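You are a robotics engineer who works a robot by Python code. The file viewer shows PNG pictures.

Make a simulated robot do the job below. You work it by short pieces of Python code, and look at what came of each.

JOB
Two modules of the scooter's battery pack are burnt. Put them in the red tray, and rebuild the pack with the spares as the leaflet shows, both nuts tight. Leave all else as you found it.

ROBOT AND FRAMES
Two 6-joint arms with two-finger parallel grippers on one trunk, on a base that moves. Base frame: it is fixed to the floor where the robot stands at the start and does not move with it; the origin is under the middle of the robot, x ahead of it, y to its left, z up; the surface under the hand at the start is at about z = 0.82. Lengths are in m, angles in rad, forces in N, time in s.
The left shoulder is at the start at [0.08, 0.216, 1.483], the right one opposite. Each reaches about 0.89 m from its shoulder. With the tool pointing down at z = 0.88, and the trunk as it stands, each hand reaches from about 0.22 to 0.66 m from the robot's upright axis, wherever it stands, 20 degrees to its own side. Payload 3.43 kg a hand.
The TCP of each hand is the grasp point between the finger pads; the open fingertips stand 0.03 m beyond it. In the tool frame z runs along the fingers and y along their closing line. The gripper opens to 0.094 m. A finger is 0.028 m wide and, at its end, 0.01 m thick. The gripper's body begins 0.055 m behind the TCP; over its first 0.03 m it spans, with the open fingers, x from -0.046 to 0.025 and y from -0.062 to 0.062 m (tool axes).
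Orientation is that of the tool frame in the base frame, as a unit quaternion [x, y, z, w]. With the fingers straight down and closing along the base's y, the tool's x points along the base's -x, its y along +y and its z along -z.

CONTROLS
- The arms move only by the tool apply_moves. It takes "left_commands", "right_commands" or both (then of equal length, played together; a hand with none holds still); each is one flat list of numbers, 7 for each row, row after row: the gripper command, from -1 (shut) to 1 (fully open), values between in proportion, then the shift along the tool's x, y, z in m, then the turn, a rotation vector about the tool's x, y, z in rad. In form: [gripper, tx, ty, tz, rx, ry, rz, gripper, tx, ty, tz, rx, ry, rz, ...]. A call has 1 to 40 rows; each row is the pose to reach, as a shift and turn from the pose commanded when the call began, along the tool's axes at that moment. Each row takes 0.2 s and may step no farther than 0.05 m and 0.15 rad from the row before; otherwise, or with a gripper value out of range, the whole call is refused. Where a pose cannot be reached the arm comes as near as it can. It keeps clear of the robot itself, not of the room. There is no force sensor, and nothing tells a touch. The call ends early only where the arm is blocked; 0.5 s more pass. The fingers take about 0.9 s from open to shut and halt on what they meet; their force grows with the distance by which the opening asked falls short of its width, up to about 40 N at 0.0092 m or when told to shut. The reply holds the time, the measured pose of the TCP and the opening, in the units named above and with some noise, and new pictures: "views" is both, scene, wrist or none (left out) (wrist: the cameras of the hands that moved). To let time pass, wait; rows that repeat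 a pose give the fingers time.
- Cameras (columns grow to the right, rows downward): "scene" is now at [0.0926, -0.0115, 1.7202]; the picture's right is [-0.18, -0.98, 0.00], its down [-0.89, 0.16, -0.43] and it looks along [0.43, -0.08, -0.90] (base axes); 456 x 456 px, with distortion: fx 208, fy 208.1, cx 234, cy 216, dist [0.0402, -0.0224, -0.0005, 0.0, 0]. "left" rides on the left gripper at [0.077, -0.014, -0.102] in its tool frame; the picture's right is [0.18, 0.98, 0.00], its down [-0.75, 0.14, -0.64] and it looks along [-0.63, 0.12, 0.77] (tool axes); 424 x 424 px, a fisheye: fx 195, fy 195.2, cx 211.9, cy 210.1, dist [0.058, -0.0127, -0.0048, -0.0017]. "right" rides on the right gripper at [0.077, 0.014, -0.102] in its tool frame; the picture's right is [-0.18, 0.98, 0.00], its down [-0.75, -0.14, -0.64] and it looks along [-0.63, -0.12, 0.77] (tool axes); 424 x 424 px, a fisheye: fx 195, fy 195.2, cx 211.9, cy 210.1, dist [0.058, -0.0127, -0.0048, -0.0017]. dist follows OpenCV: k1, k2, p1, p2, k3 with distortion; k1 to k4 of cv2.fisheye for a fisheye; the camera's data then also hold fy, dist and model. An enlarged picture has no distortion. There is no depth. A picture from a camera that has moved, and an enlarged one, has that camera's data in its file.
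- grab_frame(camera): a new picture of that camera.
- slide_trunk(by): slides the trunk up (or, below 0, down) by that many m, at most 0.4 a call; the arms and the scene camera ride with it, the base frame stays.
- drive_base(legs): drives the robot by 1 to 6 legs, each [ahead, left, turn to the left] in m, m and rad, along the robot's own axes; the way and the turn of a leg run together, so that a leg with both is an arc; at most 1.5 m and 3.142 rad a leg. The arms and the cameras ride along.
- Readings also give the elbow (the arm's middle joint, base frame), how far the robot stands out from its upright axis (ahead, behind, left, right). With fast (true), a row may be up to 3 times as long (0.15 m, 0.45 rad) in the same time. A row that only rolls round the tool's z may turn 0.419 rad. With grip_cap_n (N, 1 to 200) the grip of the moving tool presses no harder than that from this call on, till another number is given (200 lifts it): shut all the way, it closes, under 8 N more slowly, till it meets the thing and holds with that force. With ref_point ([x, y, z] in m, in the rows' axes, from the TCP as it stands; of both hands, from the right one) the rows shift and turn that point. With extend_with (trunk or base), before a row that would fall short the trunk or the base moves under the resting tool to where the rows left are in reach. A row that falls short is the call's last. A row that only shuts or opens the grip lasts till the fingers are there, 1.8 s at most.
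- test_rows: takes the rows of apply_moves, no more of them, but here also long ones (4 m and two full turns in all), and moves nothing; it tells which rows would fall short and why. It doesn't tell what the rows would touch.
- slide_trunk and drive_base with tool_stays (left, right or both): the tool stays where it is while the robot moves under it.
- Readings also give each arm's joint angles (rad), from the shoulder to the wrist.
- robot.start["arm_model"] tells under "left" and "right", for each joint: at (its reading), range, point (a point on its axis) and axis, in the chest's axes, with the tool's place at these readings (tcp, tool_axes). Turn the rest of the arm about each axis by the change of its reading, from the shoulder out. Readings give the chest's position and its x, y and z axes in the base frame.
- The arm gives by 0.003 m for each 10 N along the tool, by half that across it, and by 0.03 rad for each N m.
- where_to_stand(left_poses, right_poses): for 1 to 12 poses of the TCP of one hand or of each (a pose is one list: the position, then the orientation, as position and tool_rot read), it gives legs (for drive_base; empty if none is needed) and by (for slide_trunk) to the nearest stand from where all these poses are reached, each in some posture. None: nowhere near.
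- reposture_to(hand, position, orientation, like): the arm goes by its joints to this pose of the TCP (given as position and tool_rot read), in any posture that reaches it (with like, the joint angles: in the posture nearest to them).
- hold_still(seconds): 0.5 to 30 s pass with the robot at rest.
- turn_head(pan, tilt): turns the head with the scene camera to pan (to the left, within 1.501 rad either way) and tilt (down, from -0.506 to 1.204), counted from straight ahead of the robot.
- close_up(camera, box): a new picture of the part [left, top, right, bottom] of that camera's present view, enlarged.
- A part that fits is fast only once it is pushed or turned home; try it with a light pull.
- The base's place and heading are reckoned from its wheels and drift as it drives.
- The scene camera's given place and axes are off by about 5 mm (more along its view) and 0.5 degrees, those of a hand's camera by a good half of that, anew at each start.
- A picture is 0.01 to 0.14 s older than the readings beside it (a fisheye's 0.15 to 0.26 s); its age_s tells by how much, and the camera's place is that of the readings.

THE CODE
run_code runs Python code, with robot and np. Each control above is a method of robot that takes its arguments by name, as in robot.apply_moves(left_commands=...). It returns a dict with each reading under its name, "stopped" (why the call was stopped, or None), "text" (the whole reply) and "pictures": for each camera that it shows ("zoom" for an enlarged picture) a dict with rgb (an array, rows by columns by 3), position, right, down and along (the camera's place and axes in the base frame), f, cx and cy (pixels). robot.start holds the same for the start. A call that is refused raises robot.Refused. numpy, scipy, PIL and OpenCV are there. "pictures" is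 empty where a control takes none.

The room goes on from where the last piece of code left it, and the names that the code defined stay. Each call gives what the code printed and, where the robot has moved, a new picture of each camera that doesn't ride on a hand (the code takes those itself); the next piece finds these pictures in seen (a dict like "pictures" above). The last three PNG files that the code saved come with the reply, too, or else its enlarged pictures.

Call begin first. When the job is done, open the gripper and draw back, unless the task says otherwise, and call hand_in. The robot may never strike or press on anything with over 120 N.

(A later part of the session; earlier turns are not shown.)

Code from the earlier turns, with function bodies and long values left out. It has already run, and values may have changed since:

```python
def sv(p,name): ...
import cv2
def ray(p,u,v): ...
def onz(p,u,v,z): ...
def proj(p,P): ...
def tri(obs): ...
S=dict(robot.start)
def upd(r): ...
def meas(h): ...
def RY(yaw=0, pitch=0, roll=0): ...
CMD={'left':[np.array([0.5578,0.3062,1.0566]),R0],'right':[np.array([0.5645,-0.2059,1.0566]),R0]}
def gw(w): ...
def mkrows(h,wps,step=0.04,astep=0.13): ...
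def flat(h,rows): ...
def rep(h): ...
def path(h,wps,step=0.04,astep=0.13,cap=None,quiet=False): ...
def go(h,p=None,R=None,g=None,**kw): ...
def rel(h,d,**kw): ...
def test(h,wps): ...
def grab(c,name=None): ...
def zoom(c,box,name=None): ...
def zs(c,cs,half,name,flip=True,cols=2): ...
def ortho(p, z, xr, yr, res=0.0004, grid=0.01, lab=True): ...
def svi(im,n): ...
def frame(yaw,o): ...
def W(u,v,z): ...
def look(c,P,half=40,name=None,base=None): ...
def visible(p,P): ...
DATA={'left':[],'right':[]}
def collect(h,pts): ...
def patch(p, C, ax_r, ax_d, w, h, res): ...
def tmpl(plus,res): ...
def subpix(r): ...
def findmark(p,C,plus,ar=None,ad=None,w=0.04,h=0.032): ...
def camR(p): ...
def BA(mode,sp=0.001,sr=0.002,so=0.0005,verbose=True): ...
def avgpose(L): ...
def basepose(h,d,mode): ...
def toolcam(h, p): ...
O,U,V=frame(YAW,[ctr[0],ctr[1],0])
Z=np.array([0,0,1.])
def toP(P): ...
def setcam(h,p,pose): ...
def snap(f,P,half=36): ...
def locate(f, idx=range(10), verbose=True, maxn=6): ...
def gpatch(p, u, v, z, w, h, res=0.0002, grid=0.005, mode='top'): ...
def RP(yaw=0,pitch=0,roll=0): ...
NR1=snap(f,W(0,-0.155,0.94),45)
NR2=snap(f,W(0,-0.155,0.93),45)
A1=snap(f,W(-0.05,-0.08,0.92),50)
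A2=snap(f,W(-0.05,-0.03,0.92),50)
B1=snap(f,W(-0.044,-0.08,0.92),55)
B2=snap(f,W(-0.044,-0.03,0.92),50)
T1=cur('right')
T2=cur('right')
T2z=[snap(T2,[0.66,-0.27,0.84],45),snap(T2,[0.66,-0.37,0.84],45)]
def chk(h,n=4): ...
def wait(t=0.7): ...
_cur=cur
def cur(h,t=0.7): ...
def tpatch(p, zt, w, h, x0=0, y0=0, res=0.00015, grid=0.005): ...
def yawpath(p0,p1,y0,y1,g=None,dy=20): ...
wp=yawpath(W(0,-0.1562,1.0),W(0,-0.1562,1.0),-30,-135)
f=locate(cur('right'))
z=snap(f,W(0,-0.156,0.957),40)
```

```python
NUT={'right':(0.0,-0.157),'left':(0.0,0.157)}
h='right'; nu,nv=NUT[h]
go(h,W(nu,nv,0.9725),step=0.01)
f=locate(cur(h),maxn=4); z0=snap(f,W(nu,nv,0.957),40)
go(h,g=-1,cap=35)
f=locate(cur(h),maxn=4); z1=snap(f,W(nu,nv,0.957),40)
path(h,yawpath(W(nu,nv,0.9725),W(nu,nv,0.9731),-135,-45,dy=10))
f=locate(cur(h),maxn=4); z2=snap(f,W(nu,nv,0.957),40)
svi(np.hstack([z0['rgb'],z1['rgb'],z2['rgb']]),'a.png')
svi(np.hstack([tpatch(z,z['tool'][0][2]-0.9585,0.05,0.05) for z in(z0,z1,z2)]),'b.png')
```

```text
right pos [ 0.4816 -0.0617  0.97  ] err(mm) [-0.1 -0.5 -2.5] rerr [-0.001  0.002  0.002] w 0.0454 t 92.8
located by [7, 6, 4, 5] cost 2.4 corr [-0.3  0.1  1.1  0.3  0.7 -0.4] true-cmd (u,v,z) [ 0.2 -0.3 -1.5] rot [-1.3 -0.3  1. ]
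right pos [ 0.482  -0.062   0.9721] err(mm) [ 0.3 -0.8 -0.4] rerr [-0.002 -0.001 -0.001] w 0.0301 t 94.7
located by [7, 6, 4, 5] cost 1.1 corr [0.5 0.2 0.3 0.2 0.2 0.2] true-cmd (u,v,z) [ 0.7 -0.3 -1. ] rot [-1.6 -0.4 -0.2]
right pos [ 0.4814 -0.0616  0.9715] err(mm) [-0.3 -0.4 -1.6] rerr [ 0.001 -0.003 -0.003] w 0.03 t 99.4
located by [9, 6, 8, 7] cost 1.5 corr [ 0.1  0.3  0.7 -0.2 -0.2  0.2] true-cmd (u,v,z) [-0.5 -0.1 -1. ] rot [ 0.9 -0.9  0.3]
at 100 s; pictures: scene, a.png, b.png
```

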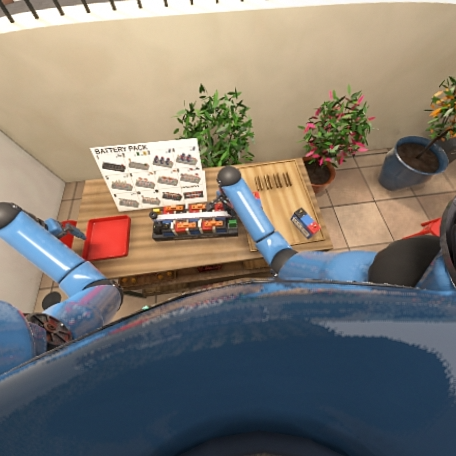

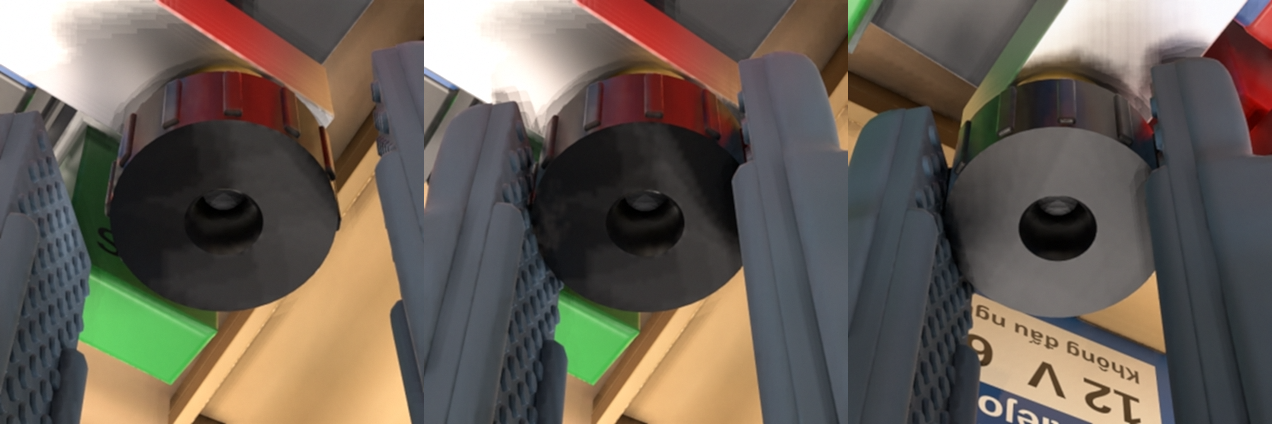

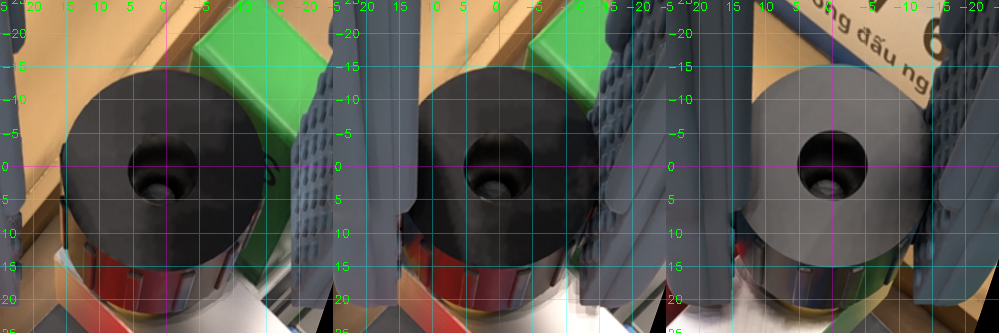

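```python
from scipy import ndimage as ndi
def findcircle(p,C,r,search=0.004,res=0.0001,ar=None,ad=None,pol=0):
    ar=-V if ar is None else ar; ad=-U if ad is None else ad
    w=2*(r+search)+0.003
    im=patch(p,C,ar,ad,w,w,res).astype(np.float32); im=np.log(im+12)
    im=cv2.GaussianBlur(im,(0,0),1.5)
    gx=cv2.Sobel(im,cv2.CV_32F,1,0); gy=cv2.Sobel(im,cv2.CV_32F,0,1)
    n=im.shape[0]; c=(n-1)/2; k=int(search/res); th=np.linspace(0,2*np.pi,72,endpoint=False)
    acc=np.zeros((2*k+1,2*k+1),np.float32)
    for t in th:
        g=gx*np.cos(t)+gy*np.sin(t); gt=-gx*np.sin(t)+gy*np.cos(t)
        s_=np.linalg.norm(g,axis=2) if pol==0 else pol*g.mean(2)
        s_=np.sqrt(np.maximum(s_-np.linalg.norm(gt,axis=2),0))
        acc+=cv2.getRectSubPix(s_.astype(np.float32),(2*k+1,2*k+1),(float(c+r/res*np.cos(t)),float(c+r/res*np.sin(t))))
    x,y,mx=subpix(acc)
    return np.array(C)+ar*(x-k)*res+ad*(y-k)*res,mx/72
def nuttop(z,h,zg=0.96):
    nu,nv=NUT[h]; P,sc_=findcircle(z,W(nu,nv,zg),0.0052,0.006)
    o=z['position']; d=P-o; A=W(nu,nv,0)
    t=((A-o)[:2]@d[:2])/(d[:2]@d[:2]); X=o+d*t
    print('nut top',np.round(toP(X)*1000,2),'score %.2f'%sc_); return X[2]
for z in(z0,z1,z2): nuttop(z,h)
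path(h,yawpath(W(nu,nv,0.9731),W(nu,nv,0.9755),-45,185,dy=10))
f=locate(cur(h),maxn=4); z3=snap(f,W(nu,nv,0.957),40); nuttop(z3,h)
go(h,g=gw(0.046))
f=locate(cur(h),maxn=4); z4=snap(f,W(nu,nv,0.957),40); nuttop(z4,h)
svi(np.hstack([z3['rgb'],z4['rgb']]),'a.png'); print(S['right_joint angles'])
```

```text
nut top [   0.4  -157.59  957.39] score 0.95
nut top [   0.39 -157.57  957.44] score 1.04
nut top [  -0.35 -157.24  958.43] score 1.86
right pos [ 0.4831 -0.0632  0.9724] err(mm) [ 1.4 -2.  -3.1] rerr [-0.006  0.    -0.003] w 0.03 t 109.8
located by [8] cost 2.2 corr [-0.5  1.4  0.5  0.2  0.   0.1] true-cmd (u,v,z) [ 0.6 -0.6 -3.2] rot [-5.7  0.6 -0.6]
nut top [  -0.06 -157.65  958.03] score 0.90
right pos [ 0.4834 -0.0605  0.976 ] err(mm) [1.7 0.7 0.5] rerr [-0.006  0.    -0.001] w 0.0459 t 111.5
located by [8] cost 0.1 corr [ 0.1 -0.2 -0.1 -0.1 -0.  -0. ] true-cmd (u,v,z) [ 1.5 -0.  -0.6] rot [-3.1  1.1 -1.4]
nut top [  -0.07 -157.8   957.95] score 0.88
[-0.367, 0.22, 0.0, 1.604, -0.003, -1.827, -2.738]
at 112 s; pictures: scene, a.png
```

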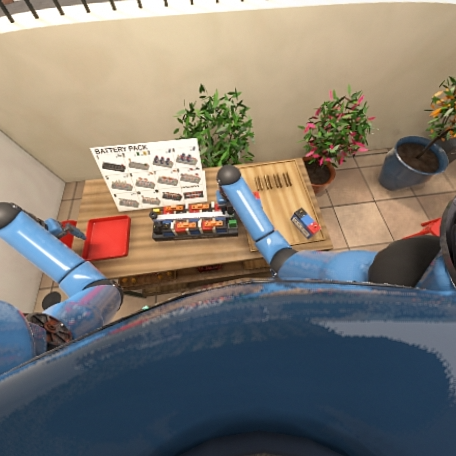

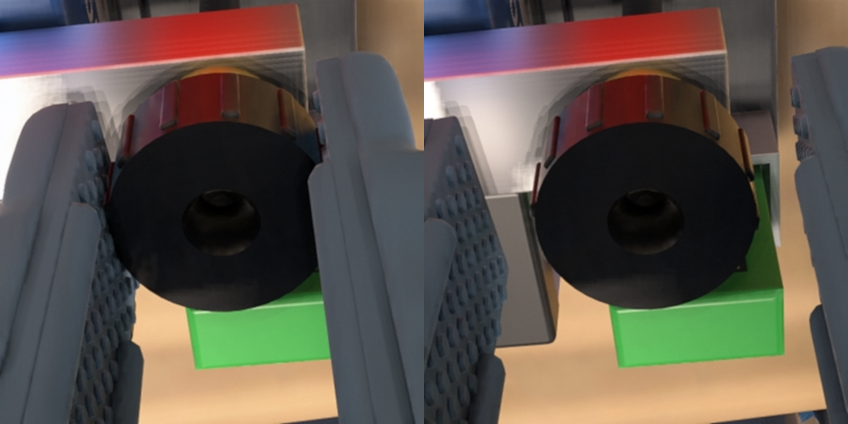

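```python
NUT['right']=(0.0,-0.1574)
YR={'right':(-135,185),'left':(-152,168)}
def unscrew(h,zt,pitch=0.0012,pull=0.0):
    nu,nv=NUT[h]; y0,y1=YR[h]
    zc=zt+0.0155
    yn=np.degrees((CMD[h][1]*RP(y1).inv()).magnitude())
    go(h,W(nu,nv,zc),quiet=True)
    if yn<1: path(h,yawpath(W(nu,nv,zc),W(nu,nv,zc),y1,y0,dy=16),quiet=True)
    f=locate(cur(h),maxn=4,verbose=False); za=snap(f,W(nu,nv,zt),40); t0=nuttop(za,h,zt)
    go(h,g=-1,cap=35,quiet=True)
    r=path(h,yawpath(W(nu,nv,zc),W(nu,nv,zc+pitch*(y1-y0)/360+pull),y0,y1,dy=8))
    f=locate(cur(h),maxn=4); zb=snap(f,W(nu,nv,zt),40); t1=nuttop(zb,h,zt)
    svi(np.hstack([za['rgb'],zb['rgb']]),'a.png')
    return t0,t1
t0,t1=unscrew(h,0.9583)
rel(h,[0,0,0.003]); f=locate(cur(h),maxn=4); zb=snap(f,W(nu,nv,0.96),40); nuttop(zb,h)
```

```text
nut top [   0.3  -157.86  958.3 ] score 0.92
right pos [ 0.4834 -0.0622  0.9755] err(mm) [ 1.7 -0.6  0.6] rerr [-0.    -0.002 -0.001] w 0.0297 t 135.8
located by [8] cost 0.0 corr [ 0.1  0.  -0.   0.  -0.  -0. ] true-cmd (u,v,z) [ 1.5 -0.5 -1. ] rot [-0.5 -1.3 -1.6]
nut top [  -0.03 -157.7   959.28] score 0.77
right pos [ 0.4834 -0.0622  0.9755] err(mm) [ 1.7 -0.6 -2.4] rerr [-0.    -0.002 -0.001] w 0.0297 t 137.0
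located by [8] cost 0.0 corr [ 0.1 -0.  -0.  -0.  -0.  -0. ] true-cmd (u,v,z) [ 1.5 -0.5 -4. ] rot [-0.5 -1.2 -1.8]
nut top [  -0.05 -157.9   959.38] score 0.83
at 138 s; pictures: scene, a.png
```

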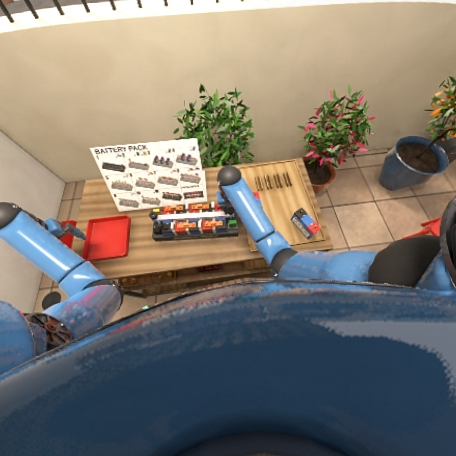

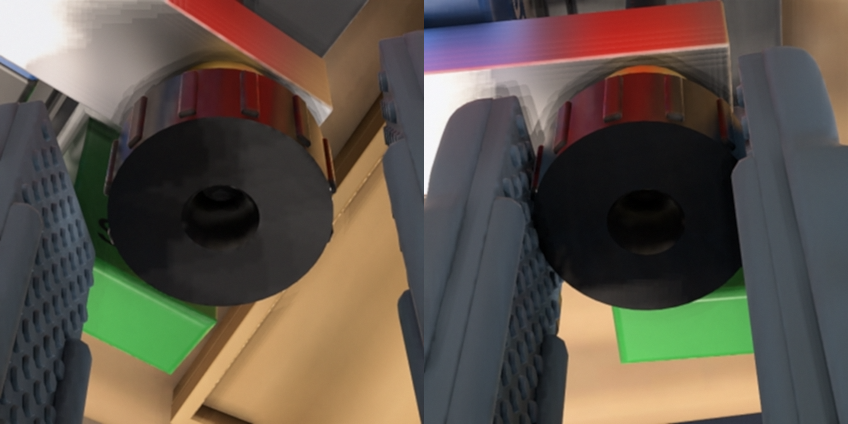

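```python
def strokes(h,zt,n):
    nu,nv=NUT[h]
    for k in range(n):
        t0,t1=unscrew(h,zt,0.00125,0.0005)
        za=meas(h)[0][2]
        rel(h,[0,0,0.003],quiet=True); f=locate(cur(h),maxn=4,verbose=False); zb=snap(f,W(nu,nv,zt),40); t2=nuttop(zb,h,zt+0.002)
        print('stroke',k,'rise on pull',round((meas(h)[0][2]-za)*1000,1),round((t2-t1)*1000,1))
        if t2-t1>0.0012: return True,t2
        rel(h,[0,0,-0.003],quiet=True); go(h,g=gw(0.046),quiet=True)
        zt+=0.0011
    return False,zt
rel(h,[0,0,-0.003]); go(h,g=gw(0.046))
free,zt=strokes(h,0.9595,3); print(free,zt)
```

```text
right pos [ 0.4834 -0.0622  0.9755] err(mm) [ 1.7 -0.6  0.6] rerr [-0.    -0.002 -0.003] w 0.0297 t 138.2
right pos [ 0.4807 -0.0623  0.9733] err(mm) [-1.  -0.7 -1.6] rerr [-0.    -0.002 -0.003] w 0.0459 t 139.0
nut top [   0.33 -157.89  959.41] score 1.10
right pos [ 0.4834 -0.0628  0.9747] err(mm) [ 1.7 -1.2 -1.9] rerr [-0.    -0.     0.003] w 0.0293 t 163.1
located by [8] cost 0.7 corr [-0.7  0.3  0.3  0.1  0.1  0.1] true-cmd (u,v,z) [ 1.5 -0.7 -1. ] rot [-1.2 -0.8  2.7]
nut top [  -0.07 -158.12  960.1 ] score 0.73
nut top [  -0.04 -157.82  959.98] score 0.93
stroke 0 rise on pull 0.0 -0.1
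nut top [   0.26 -157.79  960.49] score 1.07
right pos [ 0.4823 -0.0627  0.9769] err(mm) [ 0.6 -1.1 -0.8] rerr [-0.002  0.004 -0.003] w 0.028 t 190.7
located by [8] cost 0.3 corr [-0.2  0.5  0.2  0.1  0.   0.1] true-cmd (u,v,z) [ 0.9 -0.6 -0.9] rot [ 0.1  3.1 -2.7]
nut top [  -0.05 -157.88  960.72] score 0.76
nut top [  -0.05 -157.9   961.24] score 0.96
stroke 1 rise on pull 0.0 0.5
nut top [   0.2  -157.7   961.66] score 1.12
right pos [ 0.4815 -0.0624  0.9777] err(mm) [-0.2 -0.8 -1.1] rerr [-0.    -0.002  0.001] w 0.0278 t 217.8
located by [8] cost 0.4 corr [-0.3  0.5  0.2  0.1  0.   0.1] true-cmd (u,v,z) [-0.4 -0.5 -1.3] rot [ 0.1 -1.5 -0.3]
nut top [  -0.04 -157.81  963.32] score 0.79
nut top [  -0.01 -157.47  965.33] score 0.72
stroke 2 rise on pull 3.5 2.0
True 0.965330879800895
at 220 s; pictures: scene, a.png
```

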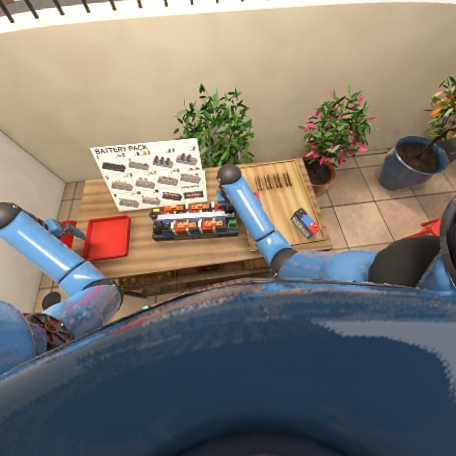

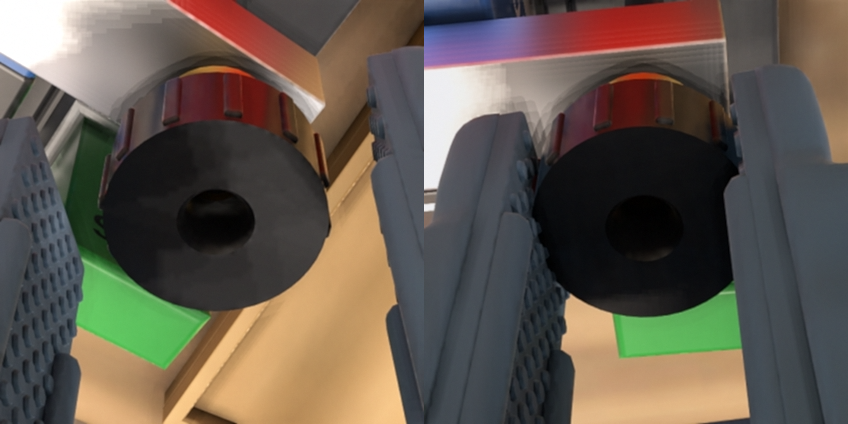

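```python
nu,nv=NUT[h]
go(h,W(nu,nv,1.012),step=0.006)
f=locate(cur(h),maxn=4); zb=snap(f,W(nu,nv,0.95),45); NUTHOLD={h:snap(f,f['tool'][0]-Z*0.02,40)}
path(h,yawpath(W(nu,nv,1.012),W(nu,nv,1.012),185,7,dy=16))
go(h,[0.55,-0.30,1.02],RY(0),step=0.025)
go(h,[0.62,-0.27,0.96],RY(0,-20),step=0.025)
Ta=cur(h); Taz=snap(Ta,[0.63,-0.26,0.83],40)
svi(np.hstack([zb['rgb'],Ta['rgb'],Taz['rgb']]),'a.png')
```

```text
right pos [ 0.4848 -0.0629  1.0112] err(mm) [ 3.1 -1.3 -0.8] rerr [-0.    -0.    -0.001] w 0.0278 t 221.8
located by [8, 7] cost 0.9 corr [-0.8  0.2  0.3  0.1  0.2 -0.1] true-cmd (u,v,z) [ 1.9 -0.3 -1.3] rot [ 0.3  0.9 -0.5]
right pos [ 0.482  -0.0623  1.0114] err(mm) [ 0.3 -0.7 -0.6] rerr [-0.002  0.     0.001] w 0.0278 t 225.7
right pos [ 0.551  -0.299   1.0193] err(mm) [ 1.   1.  -0.7] rerr [-0.006  0.     0.004] w 0.0278 t 228.2
right pos [ 0.6235 -0.2695  0.9591] err(mm) [ 3.5  0.5 -0.9] rerr [-0.002  0.005  0.002] w 0.0278 t 229.5
at 230 s; pictures: scene, a.png
```

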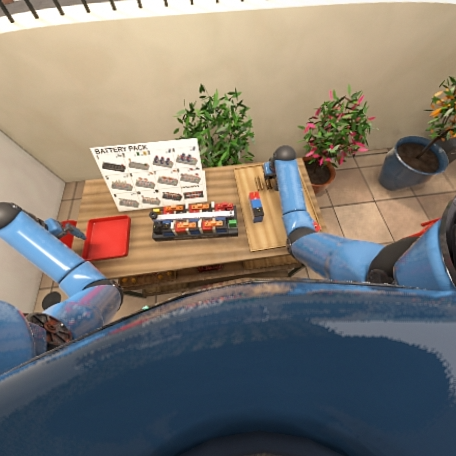

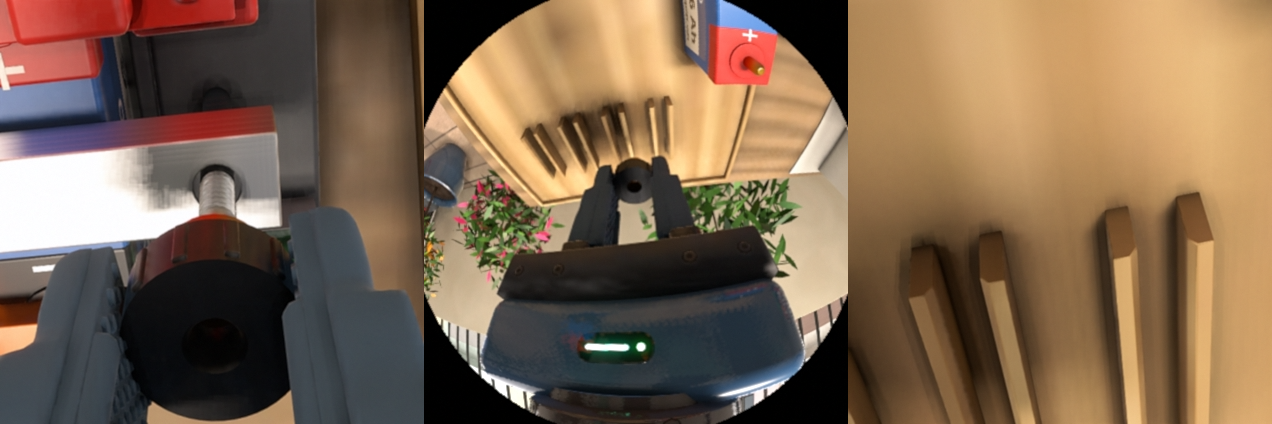

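```python
go(h,[0.60,-0.34,0.95],RY(50,0),step=0.025)
Tb=cur(h); Tbz=snap(Tb,[0.63,-0.26,0.83],36)
def big(im,k=2): return cv2.resize(im,None,fx=k,fy=k,interpolation=cv2.INTER_CUBIC)
for o in ([(Taz,329,197),(T2z[0],301,105)],[(Taz,351,193),(T2z[0],317,101)],[(Taz,258,210),(T2z[0],249,114)],[(Taz,280,207),(T2z[0],266,111)],[(Taz,350,241),(T2z[0],322,116)],[(Taz,276,260),(T2z[0],264,126)]):
    print(*tri(o))
svi(np.hstack([Tb['rgb'],Tbz['rgb']]),'a.png')
```

```text
right pos [ 0.6004 -0.3408  0.95  ] err(mm) [ 0.4 -0.8  0. ] rerr [-0.003  0.005  0.001] w 0.0278 t 232.2
[ 0.6248 -0.2304  0.8301] [0.0004, 0.0004]
[ 0.6241 -0.2253  0.8317] [0.0003, 0.0003]
[ 0.6247 -0.2481  0.829 ] [0.0006, 0.0006]
[ 0.6243 -0.2425  0.8306] [0.0004, 0.0004]
[ 0.6235 -0.2284  0.8524] [0.0001, 0.0001]
[ 0.6227 -0.2465  0.8545] [0.0009, 0.0009]
at 233 s; pictures: scene, a.png
```

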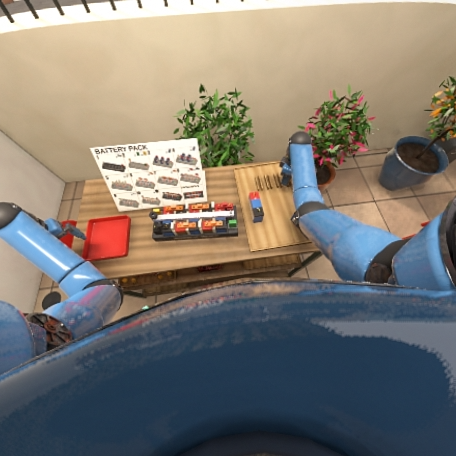

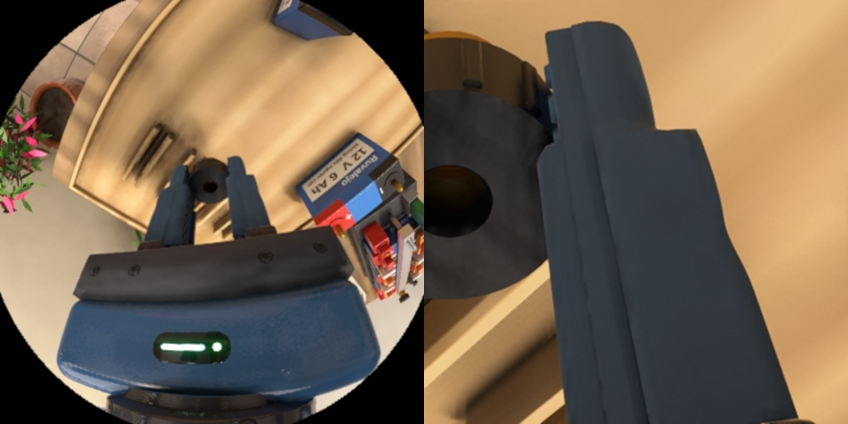

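```python
svi(patch(toolcam(h,Tbz),[0.014,0.025,0.005],[0,1,0],[0,0,1],0.04,0.06,0.0001),'b.png')
PARK={}
go(h,[0.53,-0.30,0.93],RY(0),step=0.025)
go(h,[0.53,-0.30,0.882],step=0.01)
def creep(h,zs,show=True):
    for z_ in zs:
        p=CMD[h][0].copy(); p[2]=z_; go(h,p,quiet=True); wait(0.5)
        if show: print('cmd %.4f'%z_,'read',meas(h)[0],'dz %.1f'%((meas(h)[0][2]-z_)*1000))
creep(h,[0.879,0.877,0.875,0.873,0.871])
f=cur(h); sv(snap(f,f['tool'][0]-Z*0.03,40),'a.png')
```

```text
right pos [ 0.5312 -0.2987  0.9306] err(mm) [1.2 1.3 0.6] rerr [-0.    -0.002  0.   ] w 0.0278 t 234.6
right pos [ 0.5308 -0.3003  0.8812] err(mm) [ 0.8 -0.3 -0.8] rerr [-0.002 -0.002  0.004] w 0.0278 t 236.1
cmd 0.8790 read [ 0.5318 -0.3013  0.8791] dz 0.1
cmd 0.8770 read [ 0.531  -0.3004  0.8765] dz -0.5
cmd 0.8750 read [ 0.5323 -0.3008  0.8745] dz -0.5
cmd 0.8730 read [ 0.531  -0.2997  0.8735] dz 0.5
cmd 0.8710 read [ 0.5319 -0.3002  0.8713] dz 0.3
at 242 s; pictures: scene, b.png, a.png
```

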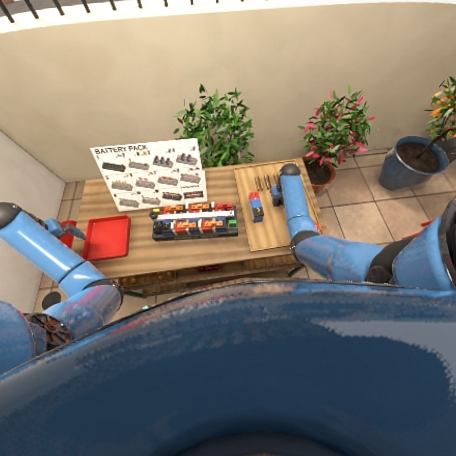

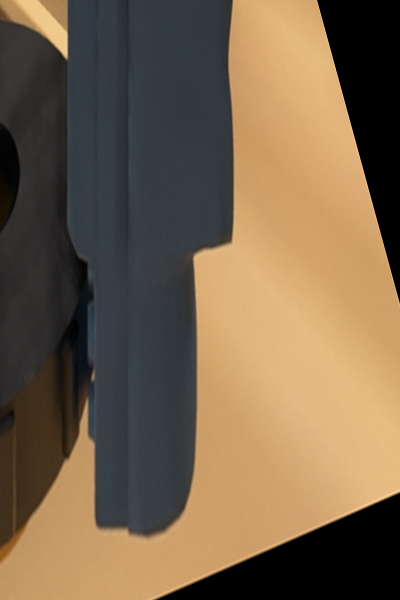

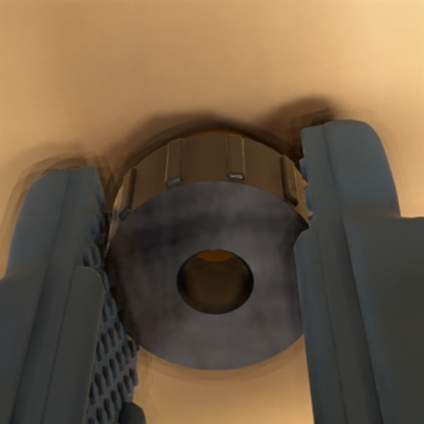

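```python
def intool(p,P): return p['tool'][1].inv().apply(P-p['tool'][0])
def nutintool(z,zt=0.0155):
    Pt,Rt=z['tool']; Mx=Rt.as_matrix()
    P,sc_=findcircle(z,Pt+Mx[:,2]*zt,0.0052,0.005,ar=-Mx[:,1],ad=Mx[:,0]); r=intool(z,P); print('nut in tool',np.round(r*1000,2),round(sc_,2)); return r
nutintool(NUTHOLD[h]); zz=snap(f,f['tool'][0]-Z*0.02,40); nutintool(zz)
for z_ in(0.869,0.867):
    creep(h,[z_]); f=cur(h); zz=snap(f,f['tool'][0]-Z*0.02,40); nutintool(zz); print(f['tool'][0])
    if meas(h)[0][2]-z_>0.0015: break
sv(zz,'a.png')
```

```text
nut in tool [-0.6  -0.15 15.5 ] 0.68
nut in tool [-0.39 -0.13 15.5 ] 1.43
cmd 0.8690 read [ 0.5319 -0.3001  0.8713] dz 2.3
nut in tool [-0.39 -0.13 15.5 ] 1.43
[ 0.531  -0.2998  0.871 ]
at 244 s; pictures: scene, a.png
```

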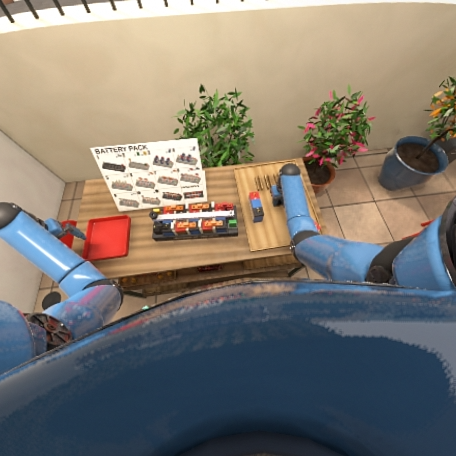

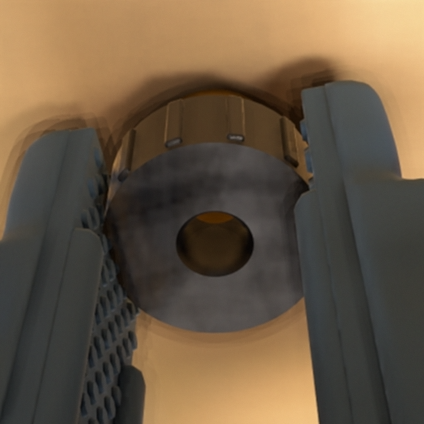

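```python
creep(h,[0.8705]); PARK['nutR']=(CMD[h][0].copy(),CMD[h][1])
go(h,g=gw(0.046)); f=cur(h); zz=snap(f,f['tool'][0]-Z*0.02,40); nutintool(zz)
go(h,[0.53,-0.30,0.93],step=0.015); f=cur(h); z2=snap(f,[0.531,-0.30,0.85],40)
go(h,[0.53,-0.30,1.02])
svi(np.hstack([zz['rgb'],z2['rgb']]),'a.png')
h='left'; nu,nv=NUT[h]
path(h,[([0.50,0.36,1.02],RP(0),gw(0.046)),(W(nu,nv,1.0),RP(-30),None)])
path(h,yawpath(W(nu,nv,1.0),W(nu,nv,1.0),-30,YR[h][0],dy=16)); print(S['left_joint angles'])
f=locate(cur(h)); z=snap(f,W(nu,nv,0.957),40); nuttop(z,h,0.958)
svi(np.hstack([f['rgb'],z['rgb']]),'b.png'); svi(tpatch(z,f['tool'][0][2]-0.9575,0.07,0.05),'c.png')
```

```text
cmd 0.8705 read [ 0.532  -0.3001  0.8713] dz 0.8
right pos [ 0.5313 -0.3001  0.8699] err(mm) [ 1.3 -0.1 -0.6] rerr [ 0.     0.002 -0.002] w 0.0457 t 245.2
nut in tool [-1.03 -0.32 15.5 ] 1.34
right pos [ 0.5306 -0.301   0.9301] err(mm) [ 0.6 -1.   0.1] rerr [-0.    -0.002  0.   ] w 0.0457 t 247.1
right pos [ 0.5299 -0.3004  1.0203] err(mm) [-0.1 -0.4  0.3] rerr [-0.    -0.002  0.   ] w 0.0457 t 248.9
left pos [0.5217 0.2522 0.9985] err(mm) [ 1.6  1.8 -1.5] rerr [ 0.005 -0.004 -0.001] w 0.0456 t 251.4
left pos [0.5223 0.2493 0.9994] err(mm) [ 2.2 -1.1 -0.6] rerr [-0.001  0.004 -0.002] w 0.0456 t 253.4
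[0.079, 0.262, 0.0, 1.621, 0.0, -1.885, -2.857]
located by [0, 1] cost 2.6 corr [-1.1  1.3 -0.   0.3  0.3 -0. ] true-cmd (u,v,z) [ 1.1  0.3 -0.9] rot [-1.7  3.8  1.4]
nut top [ -0.5  157.65 955.65] score 1.22
at 254 s; pictures: scene, a.png, b.png, c.png
```

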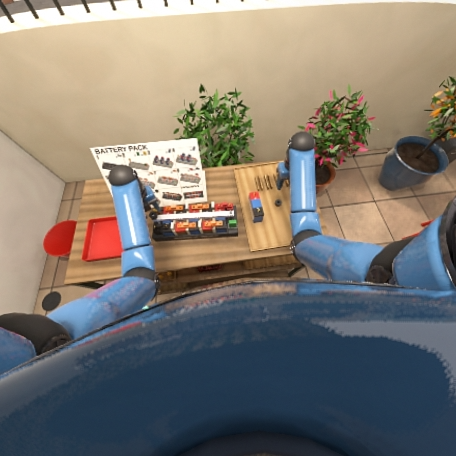

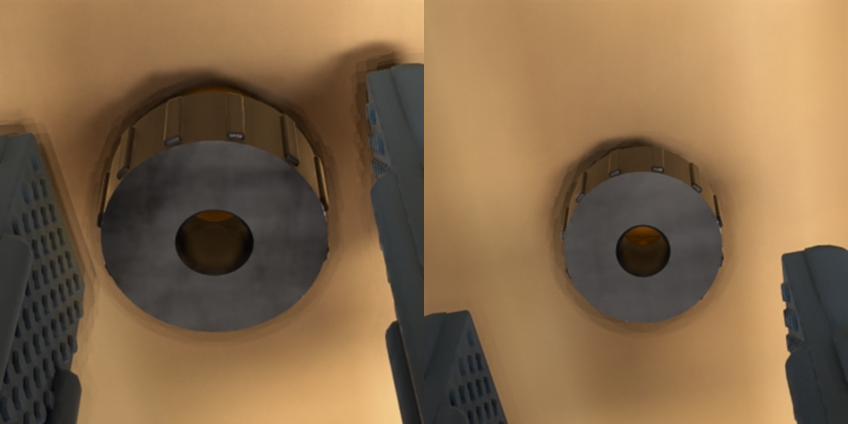

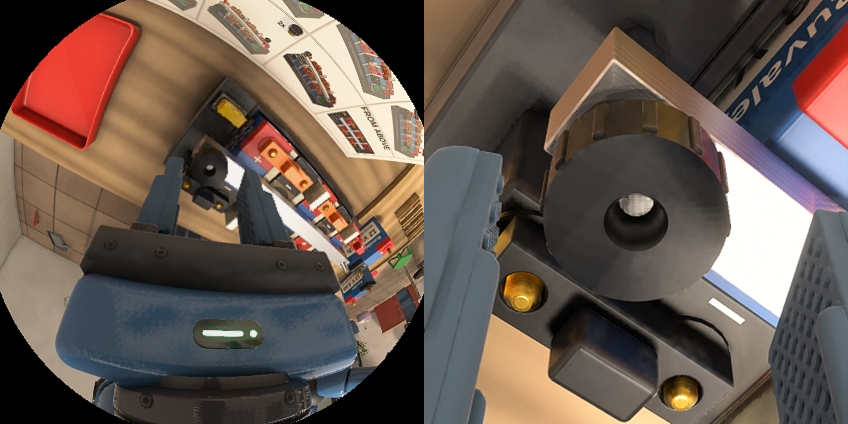

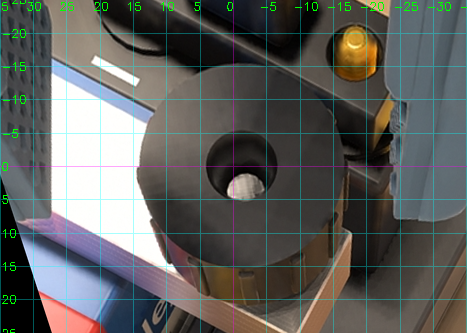

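```python
X,e=tri([(DATA['left'][8]['F'],297,47),(DATA['left'][10]['F'],290,177),(DATA['left'][0]['F'],283,167)]); print(toP(X),e)
assert X[2]<0.936
NUT['left']=(0.0,0.1575)
free,zt=strokes(h,0.957,3); print(free,zt)
```

```text
[0.0437 0.1664 0.9104] [0.0004, 0.0015, 0.0011]
nut top [ -0.14 157.69 956.51] score 1.06
left pos [0.5201 0.2508 0.9743] err(mm) [-0.1 -0.1  0.2] rerr [0.001 0.004 0.005] w 0.028 t 273.8
located by [0, 1, 3] cost 1.1 corr [-0.   0.8  0.2 -0.2  0.  -0.1] true-cmd (u,v,z) [0.5 0.8 0.6] rot [0.4 4.  5.2]
nut top [  0.01 158.06 958.25] score 0.91
nut top [  0.01 158.09 958.28] score 1.03
stroke 0 rise on pull 0.0 0.0
nut top [ -0.14 157.68 957.69] score 1.12
left pos [0.5205 0.2508 0.9731] err(mm) [ 0.3 -0.1 -2.1] rerr [-0.002  0.002 -0.003] w 0.0279 t 301.2
located by [0, 1, 3] cost 2.7 corr [-0.   0.7  1.  -0.6  0.  -0.4] true-cmd (u,v,z) [ 0.9  0.8 -0.7] rot [-2.1  2.3 -4. ]
nut top [  0.02 158.14 959.43] score 0.79
nut top [  0.01 158.06 959.45] score 0.91
stroke 1 rise on pull 0.0 0.0
nut top [ -0.31 157.9  958.27] score 1.09
left pos [0.5206 0.2517 0.9745] err(mm) [ 0.4  0.8 -1.8] rerr [-0.002  0.    -0.001] w 0.0276 t 328.2
located by [0, 1, 3] cost 3.8 corr [-0.7  0.2  1.4 -0.7  0.1 -0.4] true-cmd (u,v,z) [ 0.7  0.8 -0.8] rot [-2.   0.3 -2.1]
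nut top [  0.02 158.23 960.26] score 0.76
nut top [  0.02 158.09 960.33] score 0.90
stroke 2 rise on pull 0.1 0.1
False 0.9602999999999999
at 332 s; pictures: scene, a.png
```

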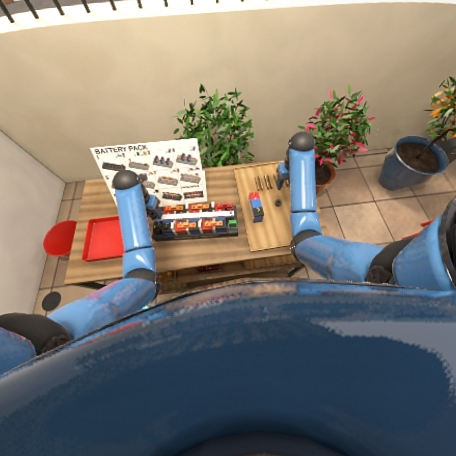

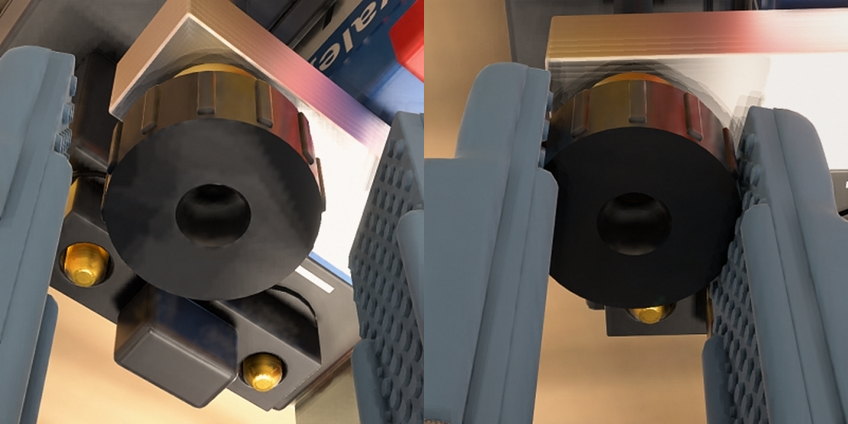

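```python
NUT['left']=(0.0,0.158)
free,zt=strokes(h,0.9603,3); print(free,zt)
```

```text
nut top [ -0.34 158.44 959.04] score 1.15
left pos [0.5219 0.251  0.9776] err(mm) [ 1.6 -0.4  0.2] rerr [-0.002 -0.002 -0.001] w 0.0277 t 356.1
located by [0, 1, 3] cost 1.6 corr [-0.2  0.9 -0.1 -0.1  0.   0.3] true-cmd (u,v,z) [ 1.3  0.1 -0.4] rot [-1.8 -1.6 -0.6]
nut top [  0.   158.06 961.54] score 0.84
nut top [  0.   158.05 961.54] score 0.95
stroke 0 rise on pull 0.0 0.0
nut top [ -0.69 158.88 959.95] score 1.26
left pos [0.5216 0.2507 0.9772] err(mm) [ 1.3 -0.7 -1.3] rerr [0.003 0.004 0.002] w 0.028 t 383.2
located by [0, 1, 3] cost 2.6 corr [-0.5  1.   0.4 -0.4  0.  -0.2] true-cmd (u,v,z) [ 1.1  0.6 -1. ] rot [1.3 4.4 0.7]
nut top [  0.01 158.43 961.93] score 0.77
nut top [  0.02 158.58 964.66] score 0.71
stroke 1 rise on pull 3.5 2.7
True 0.9646584096820788
at 385 s; pictures: scene, a.png
```

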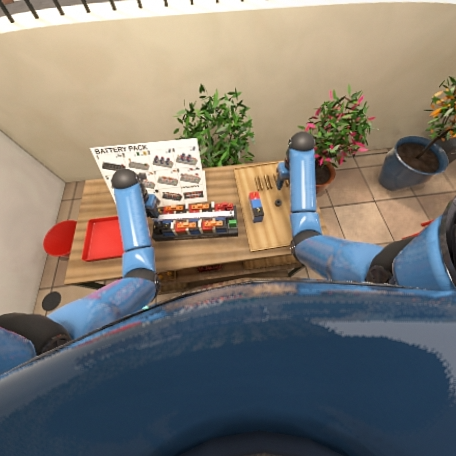

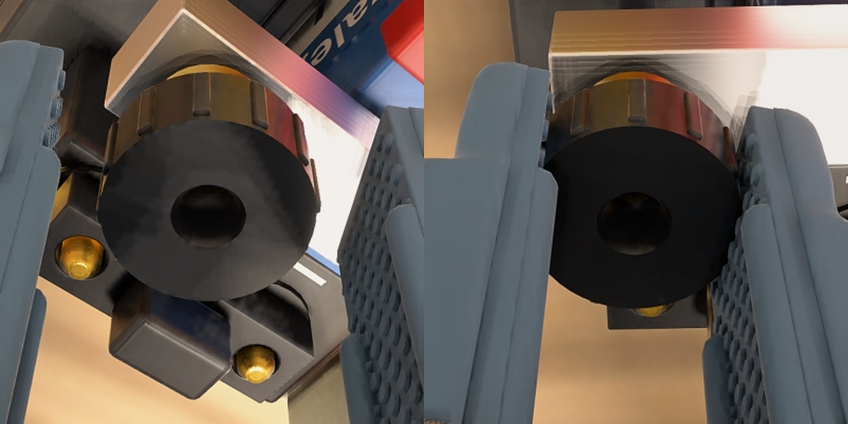

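```python
nu,nv=NUT[h]
go(h,W(nu,nv,1.012),step=0.006)
f=cur(h); NUTHOLD[h]=snap(f,f['tool'][0]-Z*0.02,40); nutintool(NUTHOLD[h])
path(h,yawpath(W(nu,nv,1.012),W(nu,nv,1.012),168,7,dy=16))
go(h,[0.53,0.36,1.03],RY(0,0),step=0.025); La=cur(h)
go(h,[0.45,0.30,1.0],RY(0,5),step=0.025); Lb=cur(h)
svi(np.hstack([La['rgb'],Lb['rgb']]),'a.png')
svi(ortho(La,0.82,(0.32,0.70),(0.15,0.68),0.0006,0.02),'b.png')
s_=zoom('scene',[60,130,340,410]); svi(ortho(s_,0.82,(0.28,0.80),(-0.55,0.68),0.0012,0.05),'c.png')
```

```text
left pos [0.5211 0.2503 1.0123] err(mm) [ 0.8 -1.1  0.3] rerr [0.003 0.004 0.001] w 0.028 t 386.7
nut in tool [-0.9   0.46 15.5 ] 0.77
left pos [0.521  0.2508 1.0128] err(mm) [ 0.7 -0.6  0.8] rerr [0.002 0.002 0.003] w 0.028 t 390.3
left pos [0.5291 0.3607 1.0293] err(mm) [-0.9  0.7 -0.7] rerr [0.002 0.004 0.004] w 0.028 t 391.9
left pos [0.4499 0.2992 1.0008] err(mm) [-0.1 -0.8  0.8] rerr [ 0.004 -0.003  0.004] w 0.028 t 394.0
at 395 s; pictures: scene, a.png, b.png, c.png
```

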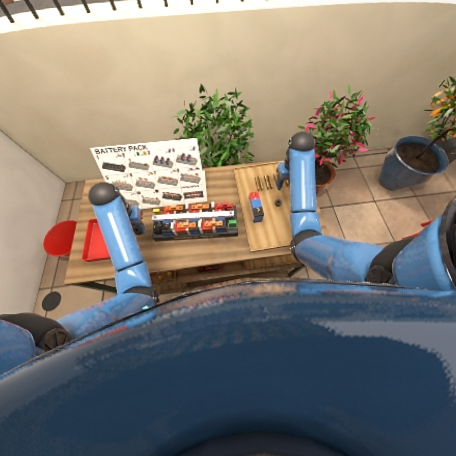

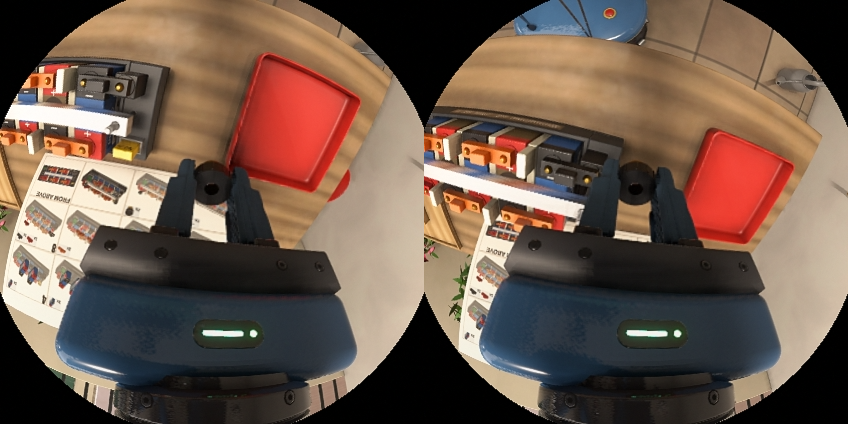

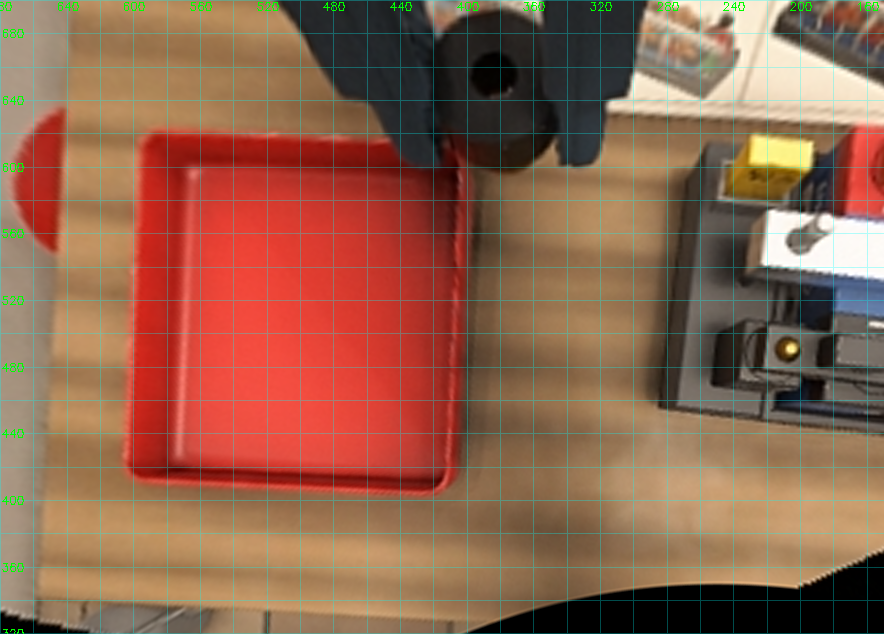

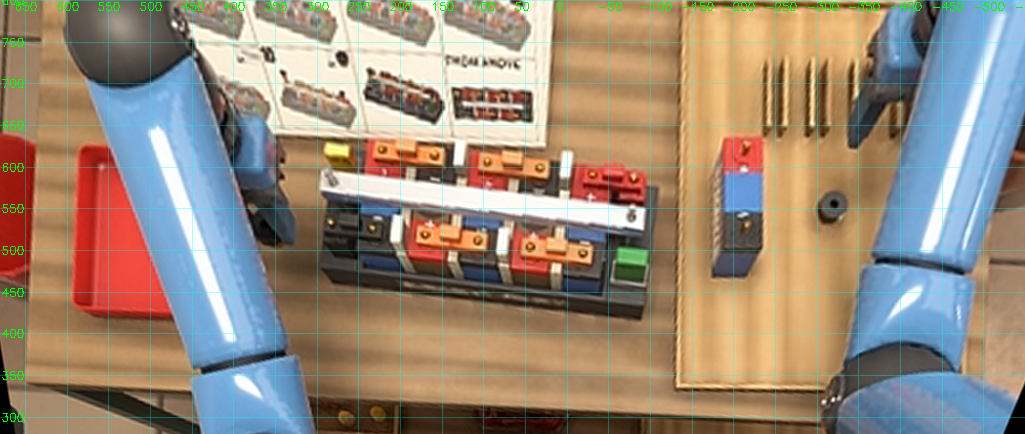

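```python
def touchdown(h,z_from,z_min,step=0.0015,thr=0.0016):
    z_=z_from; prev=None
    while z_>=z_min-1e-6:
        p=CMD[h][0].copy(); p[2]=z_; go(h,p,quiet=True); wait(0.5)
        zr=meas(h)[0][2]; print('  cmd %.4f read %.4f'%(z_,zr),np.round((meas(h)[0]-p)*1000,1))
        if zr-z_>thr and prev is not None and prev-zr<0.0007: return zr
        prev=zr; z_-=step
    return None
go(h,[0.42,0.40,0.96],RY(0),step=0.025); go(h,[0.376,0.45,0.92],step=0.025)
go(h,[0.376,0.45,0.872],step=0.01)
zr=touchdown(h,0.868,0.858); print(zr)
if zr:
    creep(h,[zr-0.0005]); PARK['nutL']=(CMD[h][0].copy(),CMD[h][1])
    go(h,g=gw(0.046)); f=cur(h); zz=snap(f,f['tool'][0]-Z*0.02,40); nutintool(zz)
    go(h,[0.376,0.45,0.93],step=0.015); f=cur(h); z2=snap(f,[0.376,0.45,0.845],40)
    svi(np.hstack([zz['rgb'],z2['rgb']]),'a.png')
    test(h,[([0.45,0.36,1.0],RP(30),None),(W(0,0,1.0),RP(90),None),(W(0,0,0.944),None,None),(W(0,0,0.988),None,None),(W(-0.08,0,0.985),None,None),(W(-0.14,-0.01,0.94),None,None),(W(-0.14,-0.01,0.853),None,None)])
```

```text
left pos [0.4213 0.4007 0.9596] err(mm) [ 1.3  0.7 -0.4] rerr [-0.002  0.002  0.002] w 0.028 t 396.4
left pos [0.3746 0.4495 0.9223] err(mm) [-1.4 -0.5  2.3] rerr [-0.002  0.002  0.002] w 0.028 t 397.8
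left pos [0.3771 0.4491 0.8708] err(mm) [ 1.1 -0.9 -1.2] rerr [-0.002  0.002  0.002] w 0.028 t 399.1
  cmd 0.8680 read 0.8668 [ 0.5  0.7 -1.2]
  cmd 0.8665 read 0.8656 [ 1.4 -0.4 -0.9]
  cmd 0.8650 read 0.8647 [ 0.8 -0.6 -0.3]
  cmd 0.8635 read 0.8624 [ 1.6 -1.2 -1.1]
  cmd 0.8620 read 0.8624 [ 1.6 -1.2  0.4]
  cmd 0.8605 read 0.8624 [ 1.6 -1.3  1.9]
0.8624
cmd 0.8619 read [0.3776 0.4485 0.8624] dz 0.5
left pos [0.3782 0.4488 0.8594] err(mm) [ 2.2 -1.2 -2.5] rerr [0.    0.    0.002] w 0.0457 t 406.6
nut in tool [-1.98  1.73 15.5 ] 1.06
left pos [0.3769 0.4495 0.9275] err(mm) [ 0.9 -0.5 -2.5] rerr [0.    0.    0.002] w 0.0457 t 408.8
every row is in reach
at 409 s; pictures: scene, a.png
```

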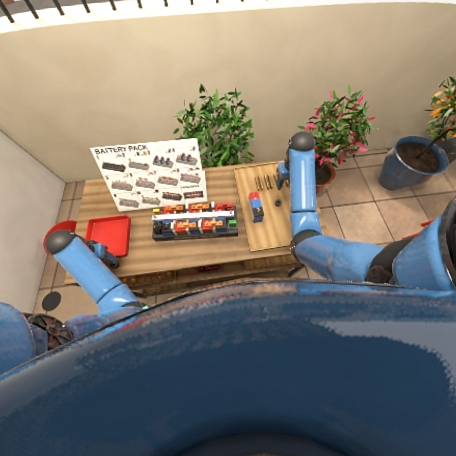

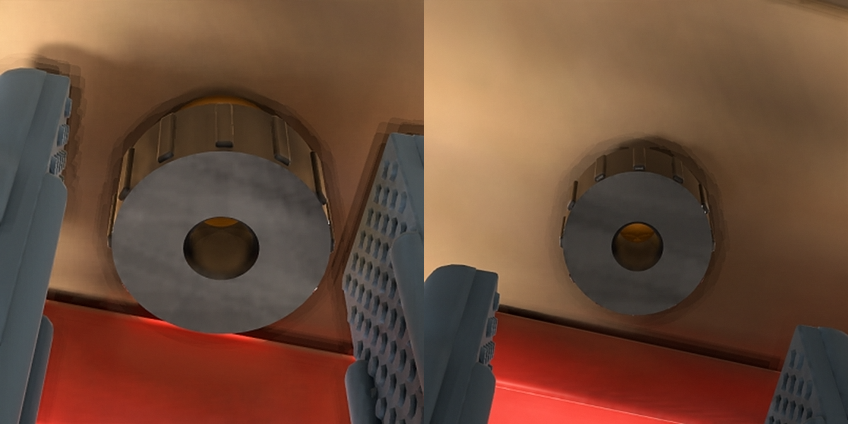

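```python
path(h,[([0.42,0.40,0.98],RY(0),None),([0.47,0.33,1.005],RP(30),gw(0.034)),(W(0,0.10,1.005),RP(90),None)],step=0.03)
f=locate(cur(h)); zL=snap(f,W(0,0.158,0.935),36)
go(h,W(0,-0.10,1.005),step=0.03)
f=locate(cur(h)); zR=snap(f,W(0,-0.158,0.935),36)
svi(np.hstack([zL['rgb'],zR['rgb']]),'b.png')
svi(np.hstack([gpatch(zL,0,0.158,0.9278,0.05,0.04,0.0001),gpatch(zR,0,-0.158,0.9278,0.05,0.04,0.0001)]),'c.png')
go(h,W(0,0,0.985),step=0.03); go(h,W(0,0,0.966),step=0.01)
f=locate(cur(h)); z=snap(f,W(0,0,0.928),45)
svi(np.hstack([z['rgb'],tpatch(z,f['tool'][0][2]-0.9278,0.0636,0.0636)]),'a.png')
```

```text
left pos [0.5147 0.1932 1.0056] err(mm) [ 1.5 -0.7  0.6] rerr [ 0.     0.003 -0.003] w 0.0339 t 413.2
located by [4, 3, 5, 2, 1] cost 1.0 corr [ 0.1  0.6 -0.4  0.3 -0.  -0.1] true-cmd (u,v,z) [ 1.4 -0.3 -0.2] rot [-1.1  2.4 -4.1]
left pos [ 0.4905 -0.0053  1.0036] err(mm) [ 1.8 -0.7 -1.4] rerr [-0.001  0.001 -0.006] w 0.0339 t 415.8
located by [8, 9, 6] cost 1.3 corr [-0.7  0.5  0.6  0.1  0.2  0.1] true-cmd (u,v,z) [ 1.8 -0.  -0.8] rot [-1.   2.2 -5.2]
left pos [0.5005 0.0942 0.9822] err(mm) [-0.4 -0.4 -2.8] rerr [-0.001  0.001 -0.006] w 0.0339 t 417.8
left pos [0.503  0.0944 0.9648] err(mm) [ 2.1 -0.2 -1.2] rerr [-0.003  0.003 -0.006] w 0.0339 t 418.6
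located by [7, 8, 6, 9] cost 1.8 corr [-0.6  0.8  0.4  0.1  0.2  0. ] true-cmd (u,v,z) [ 1.3  0.6 -1.6] rot [-2.4  2.2 -5.1]
at 419 s; pictures: scene, b.png, c.png, a.png
```

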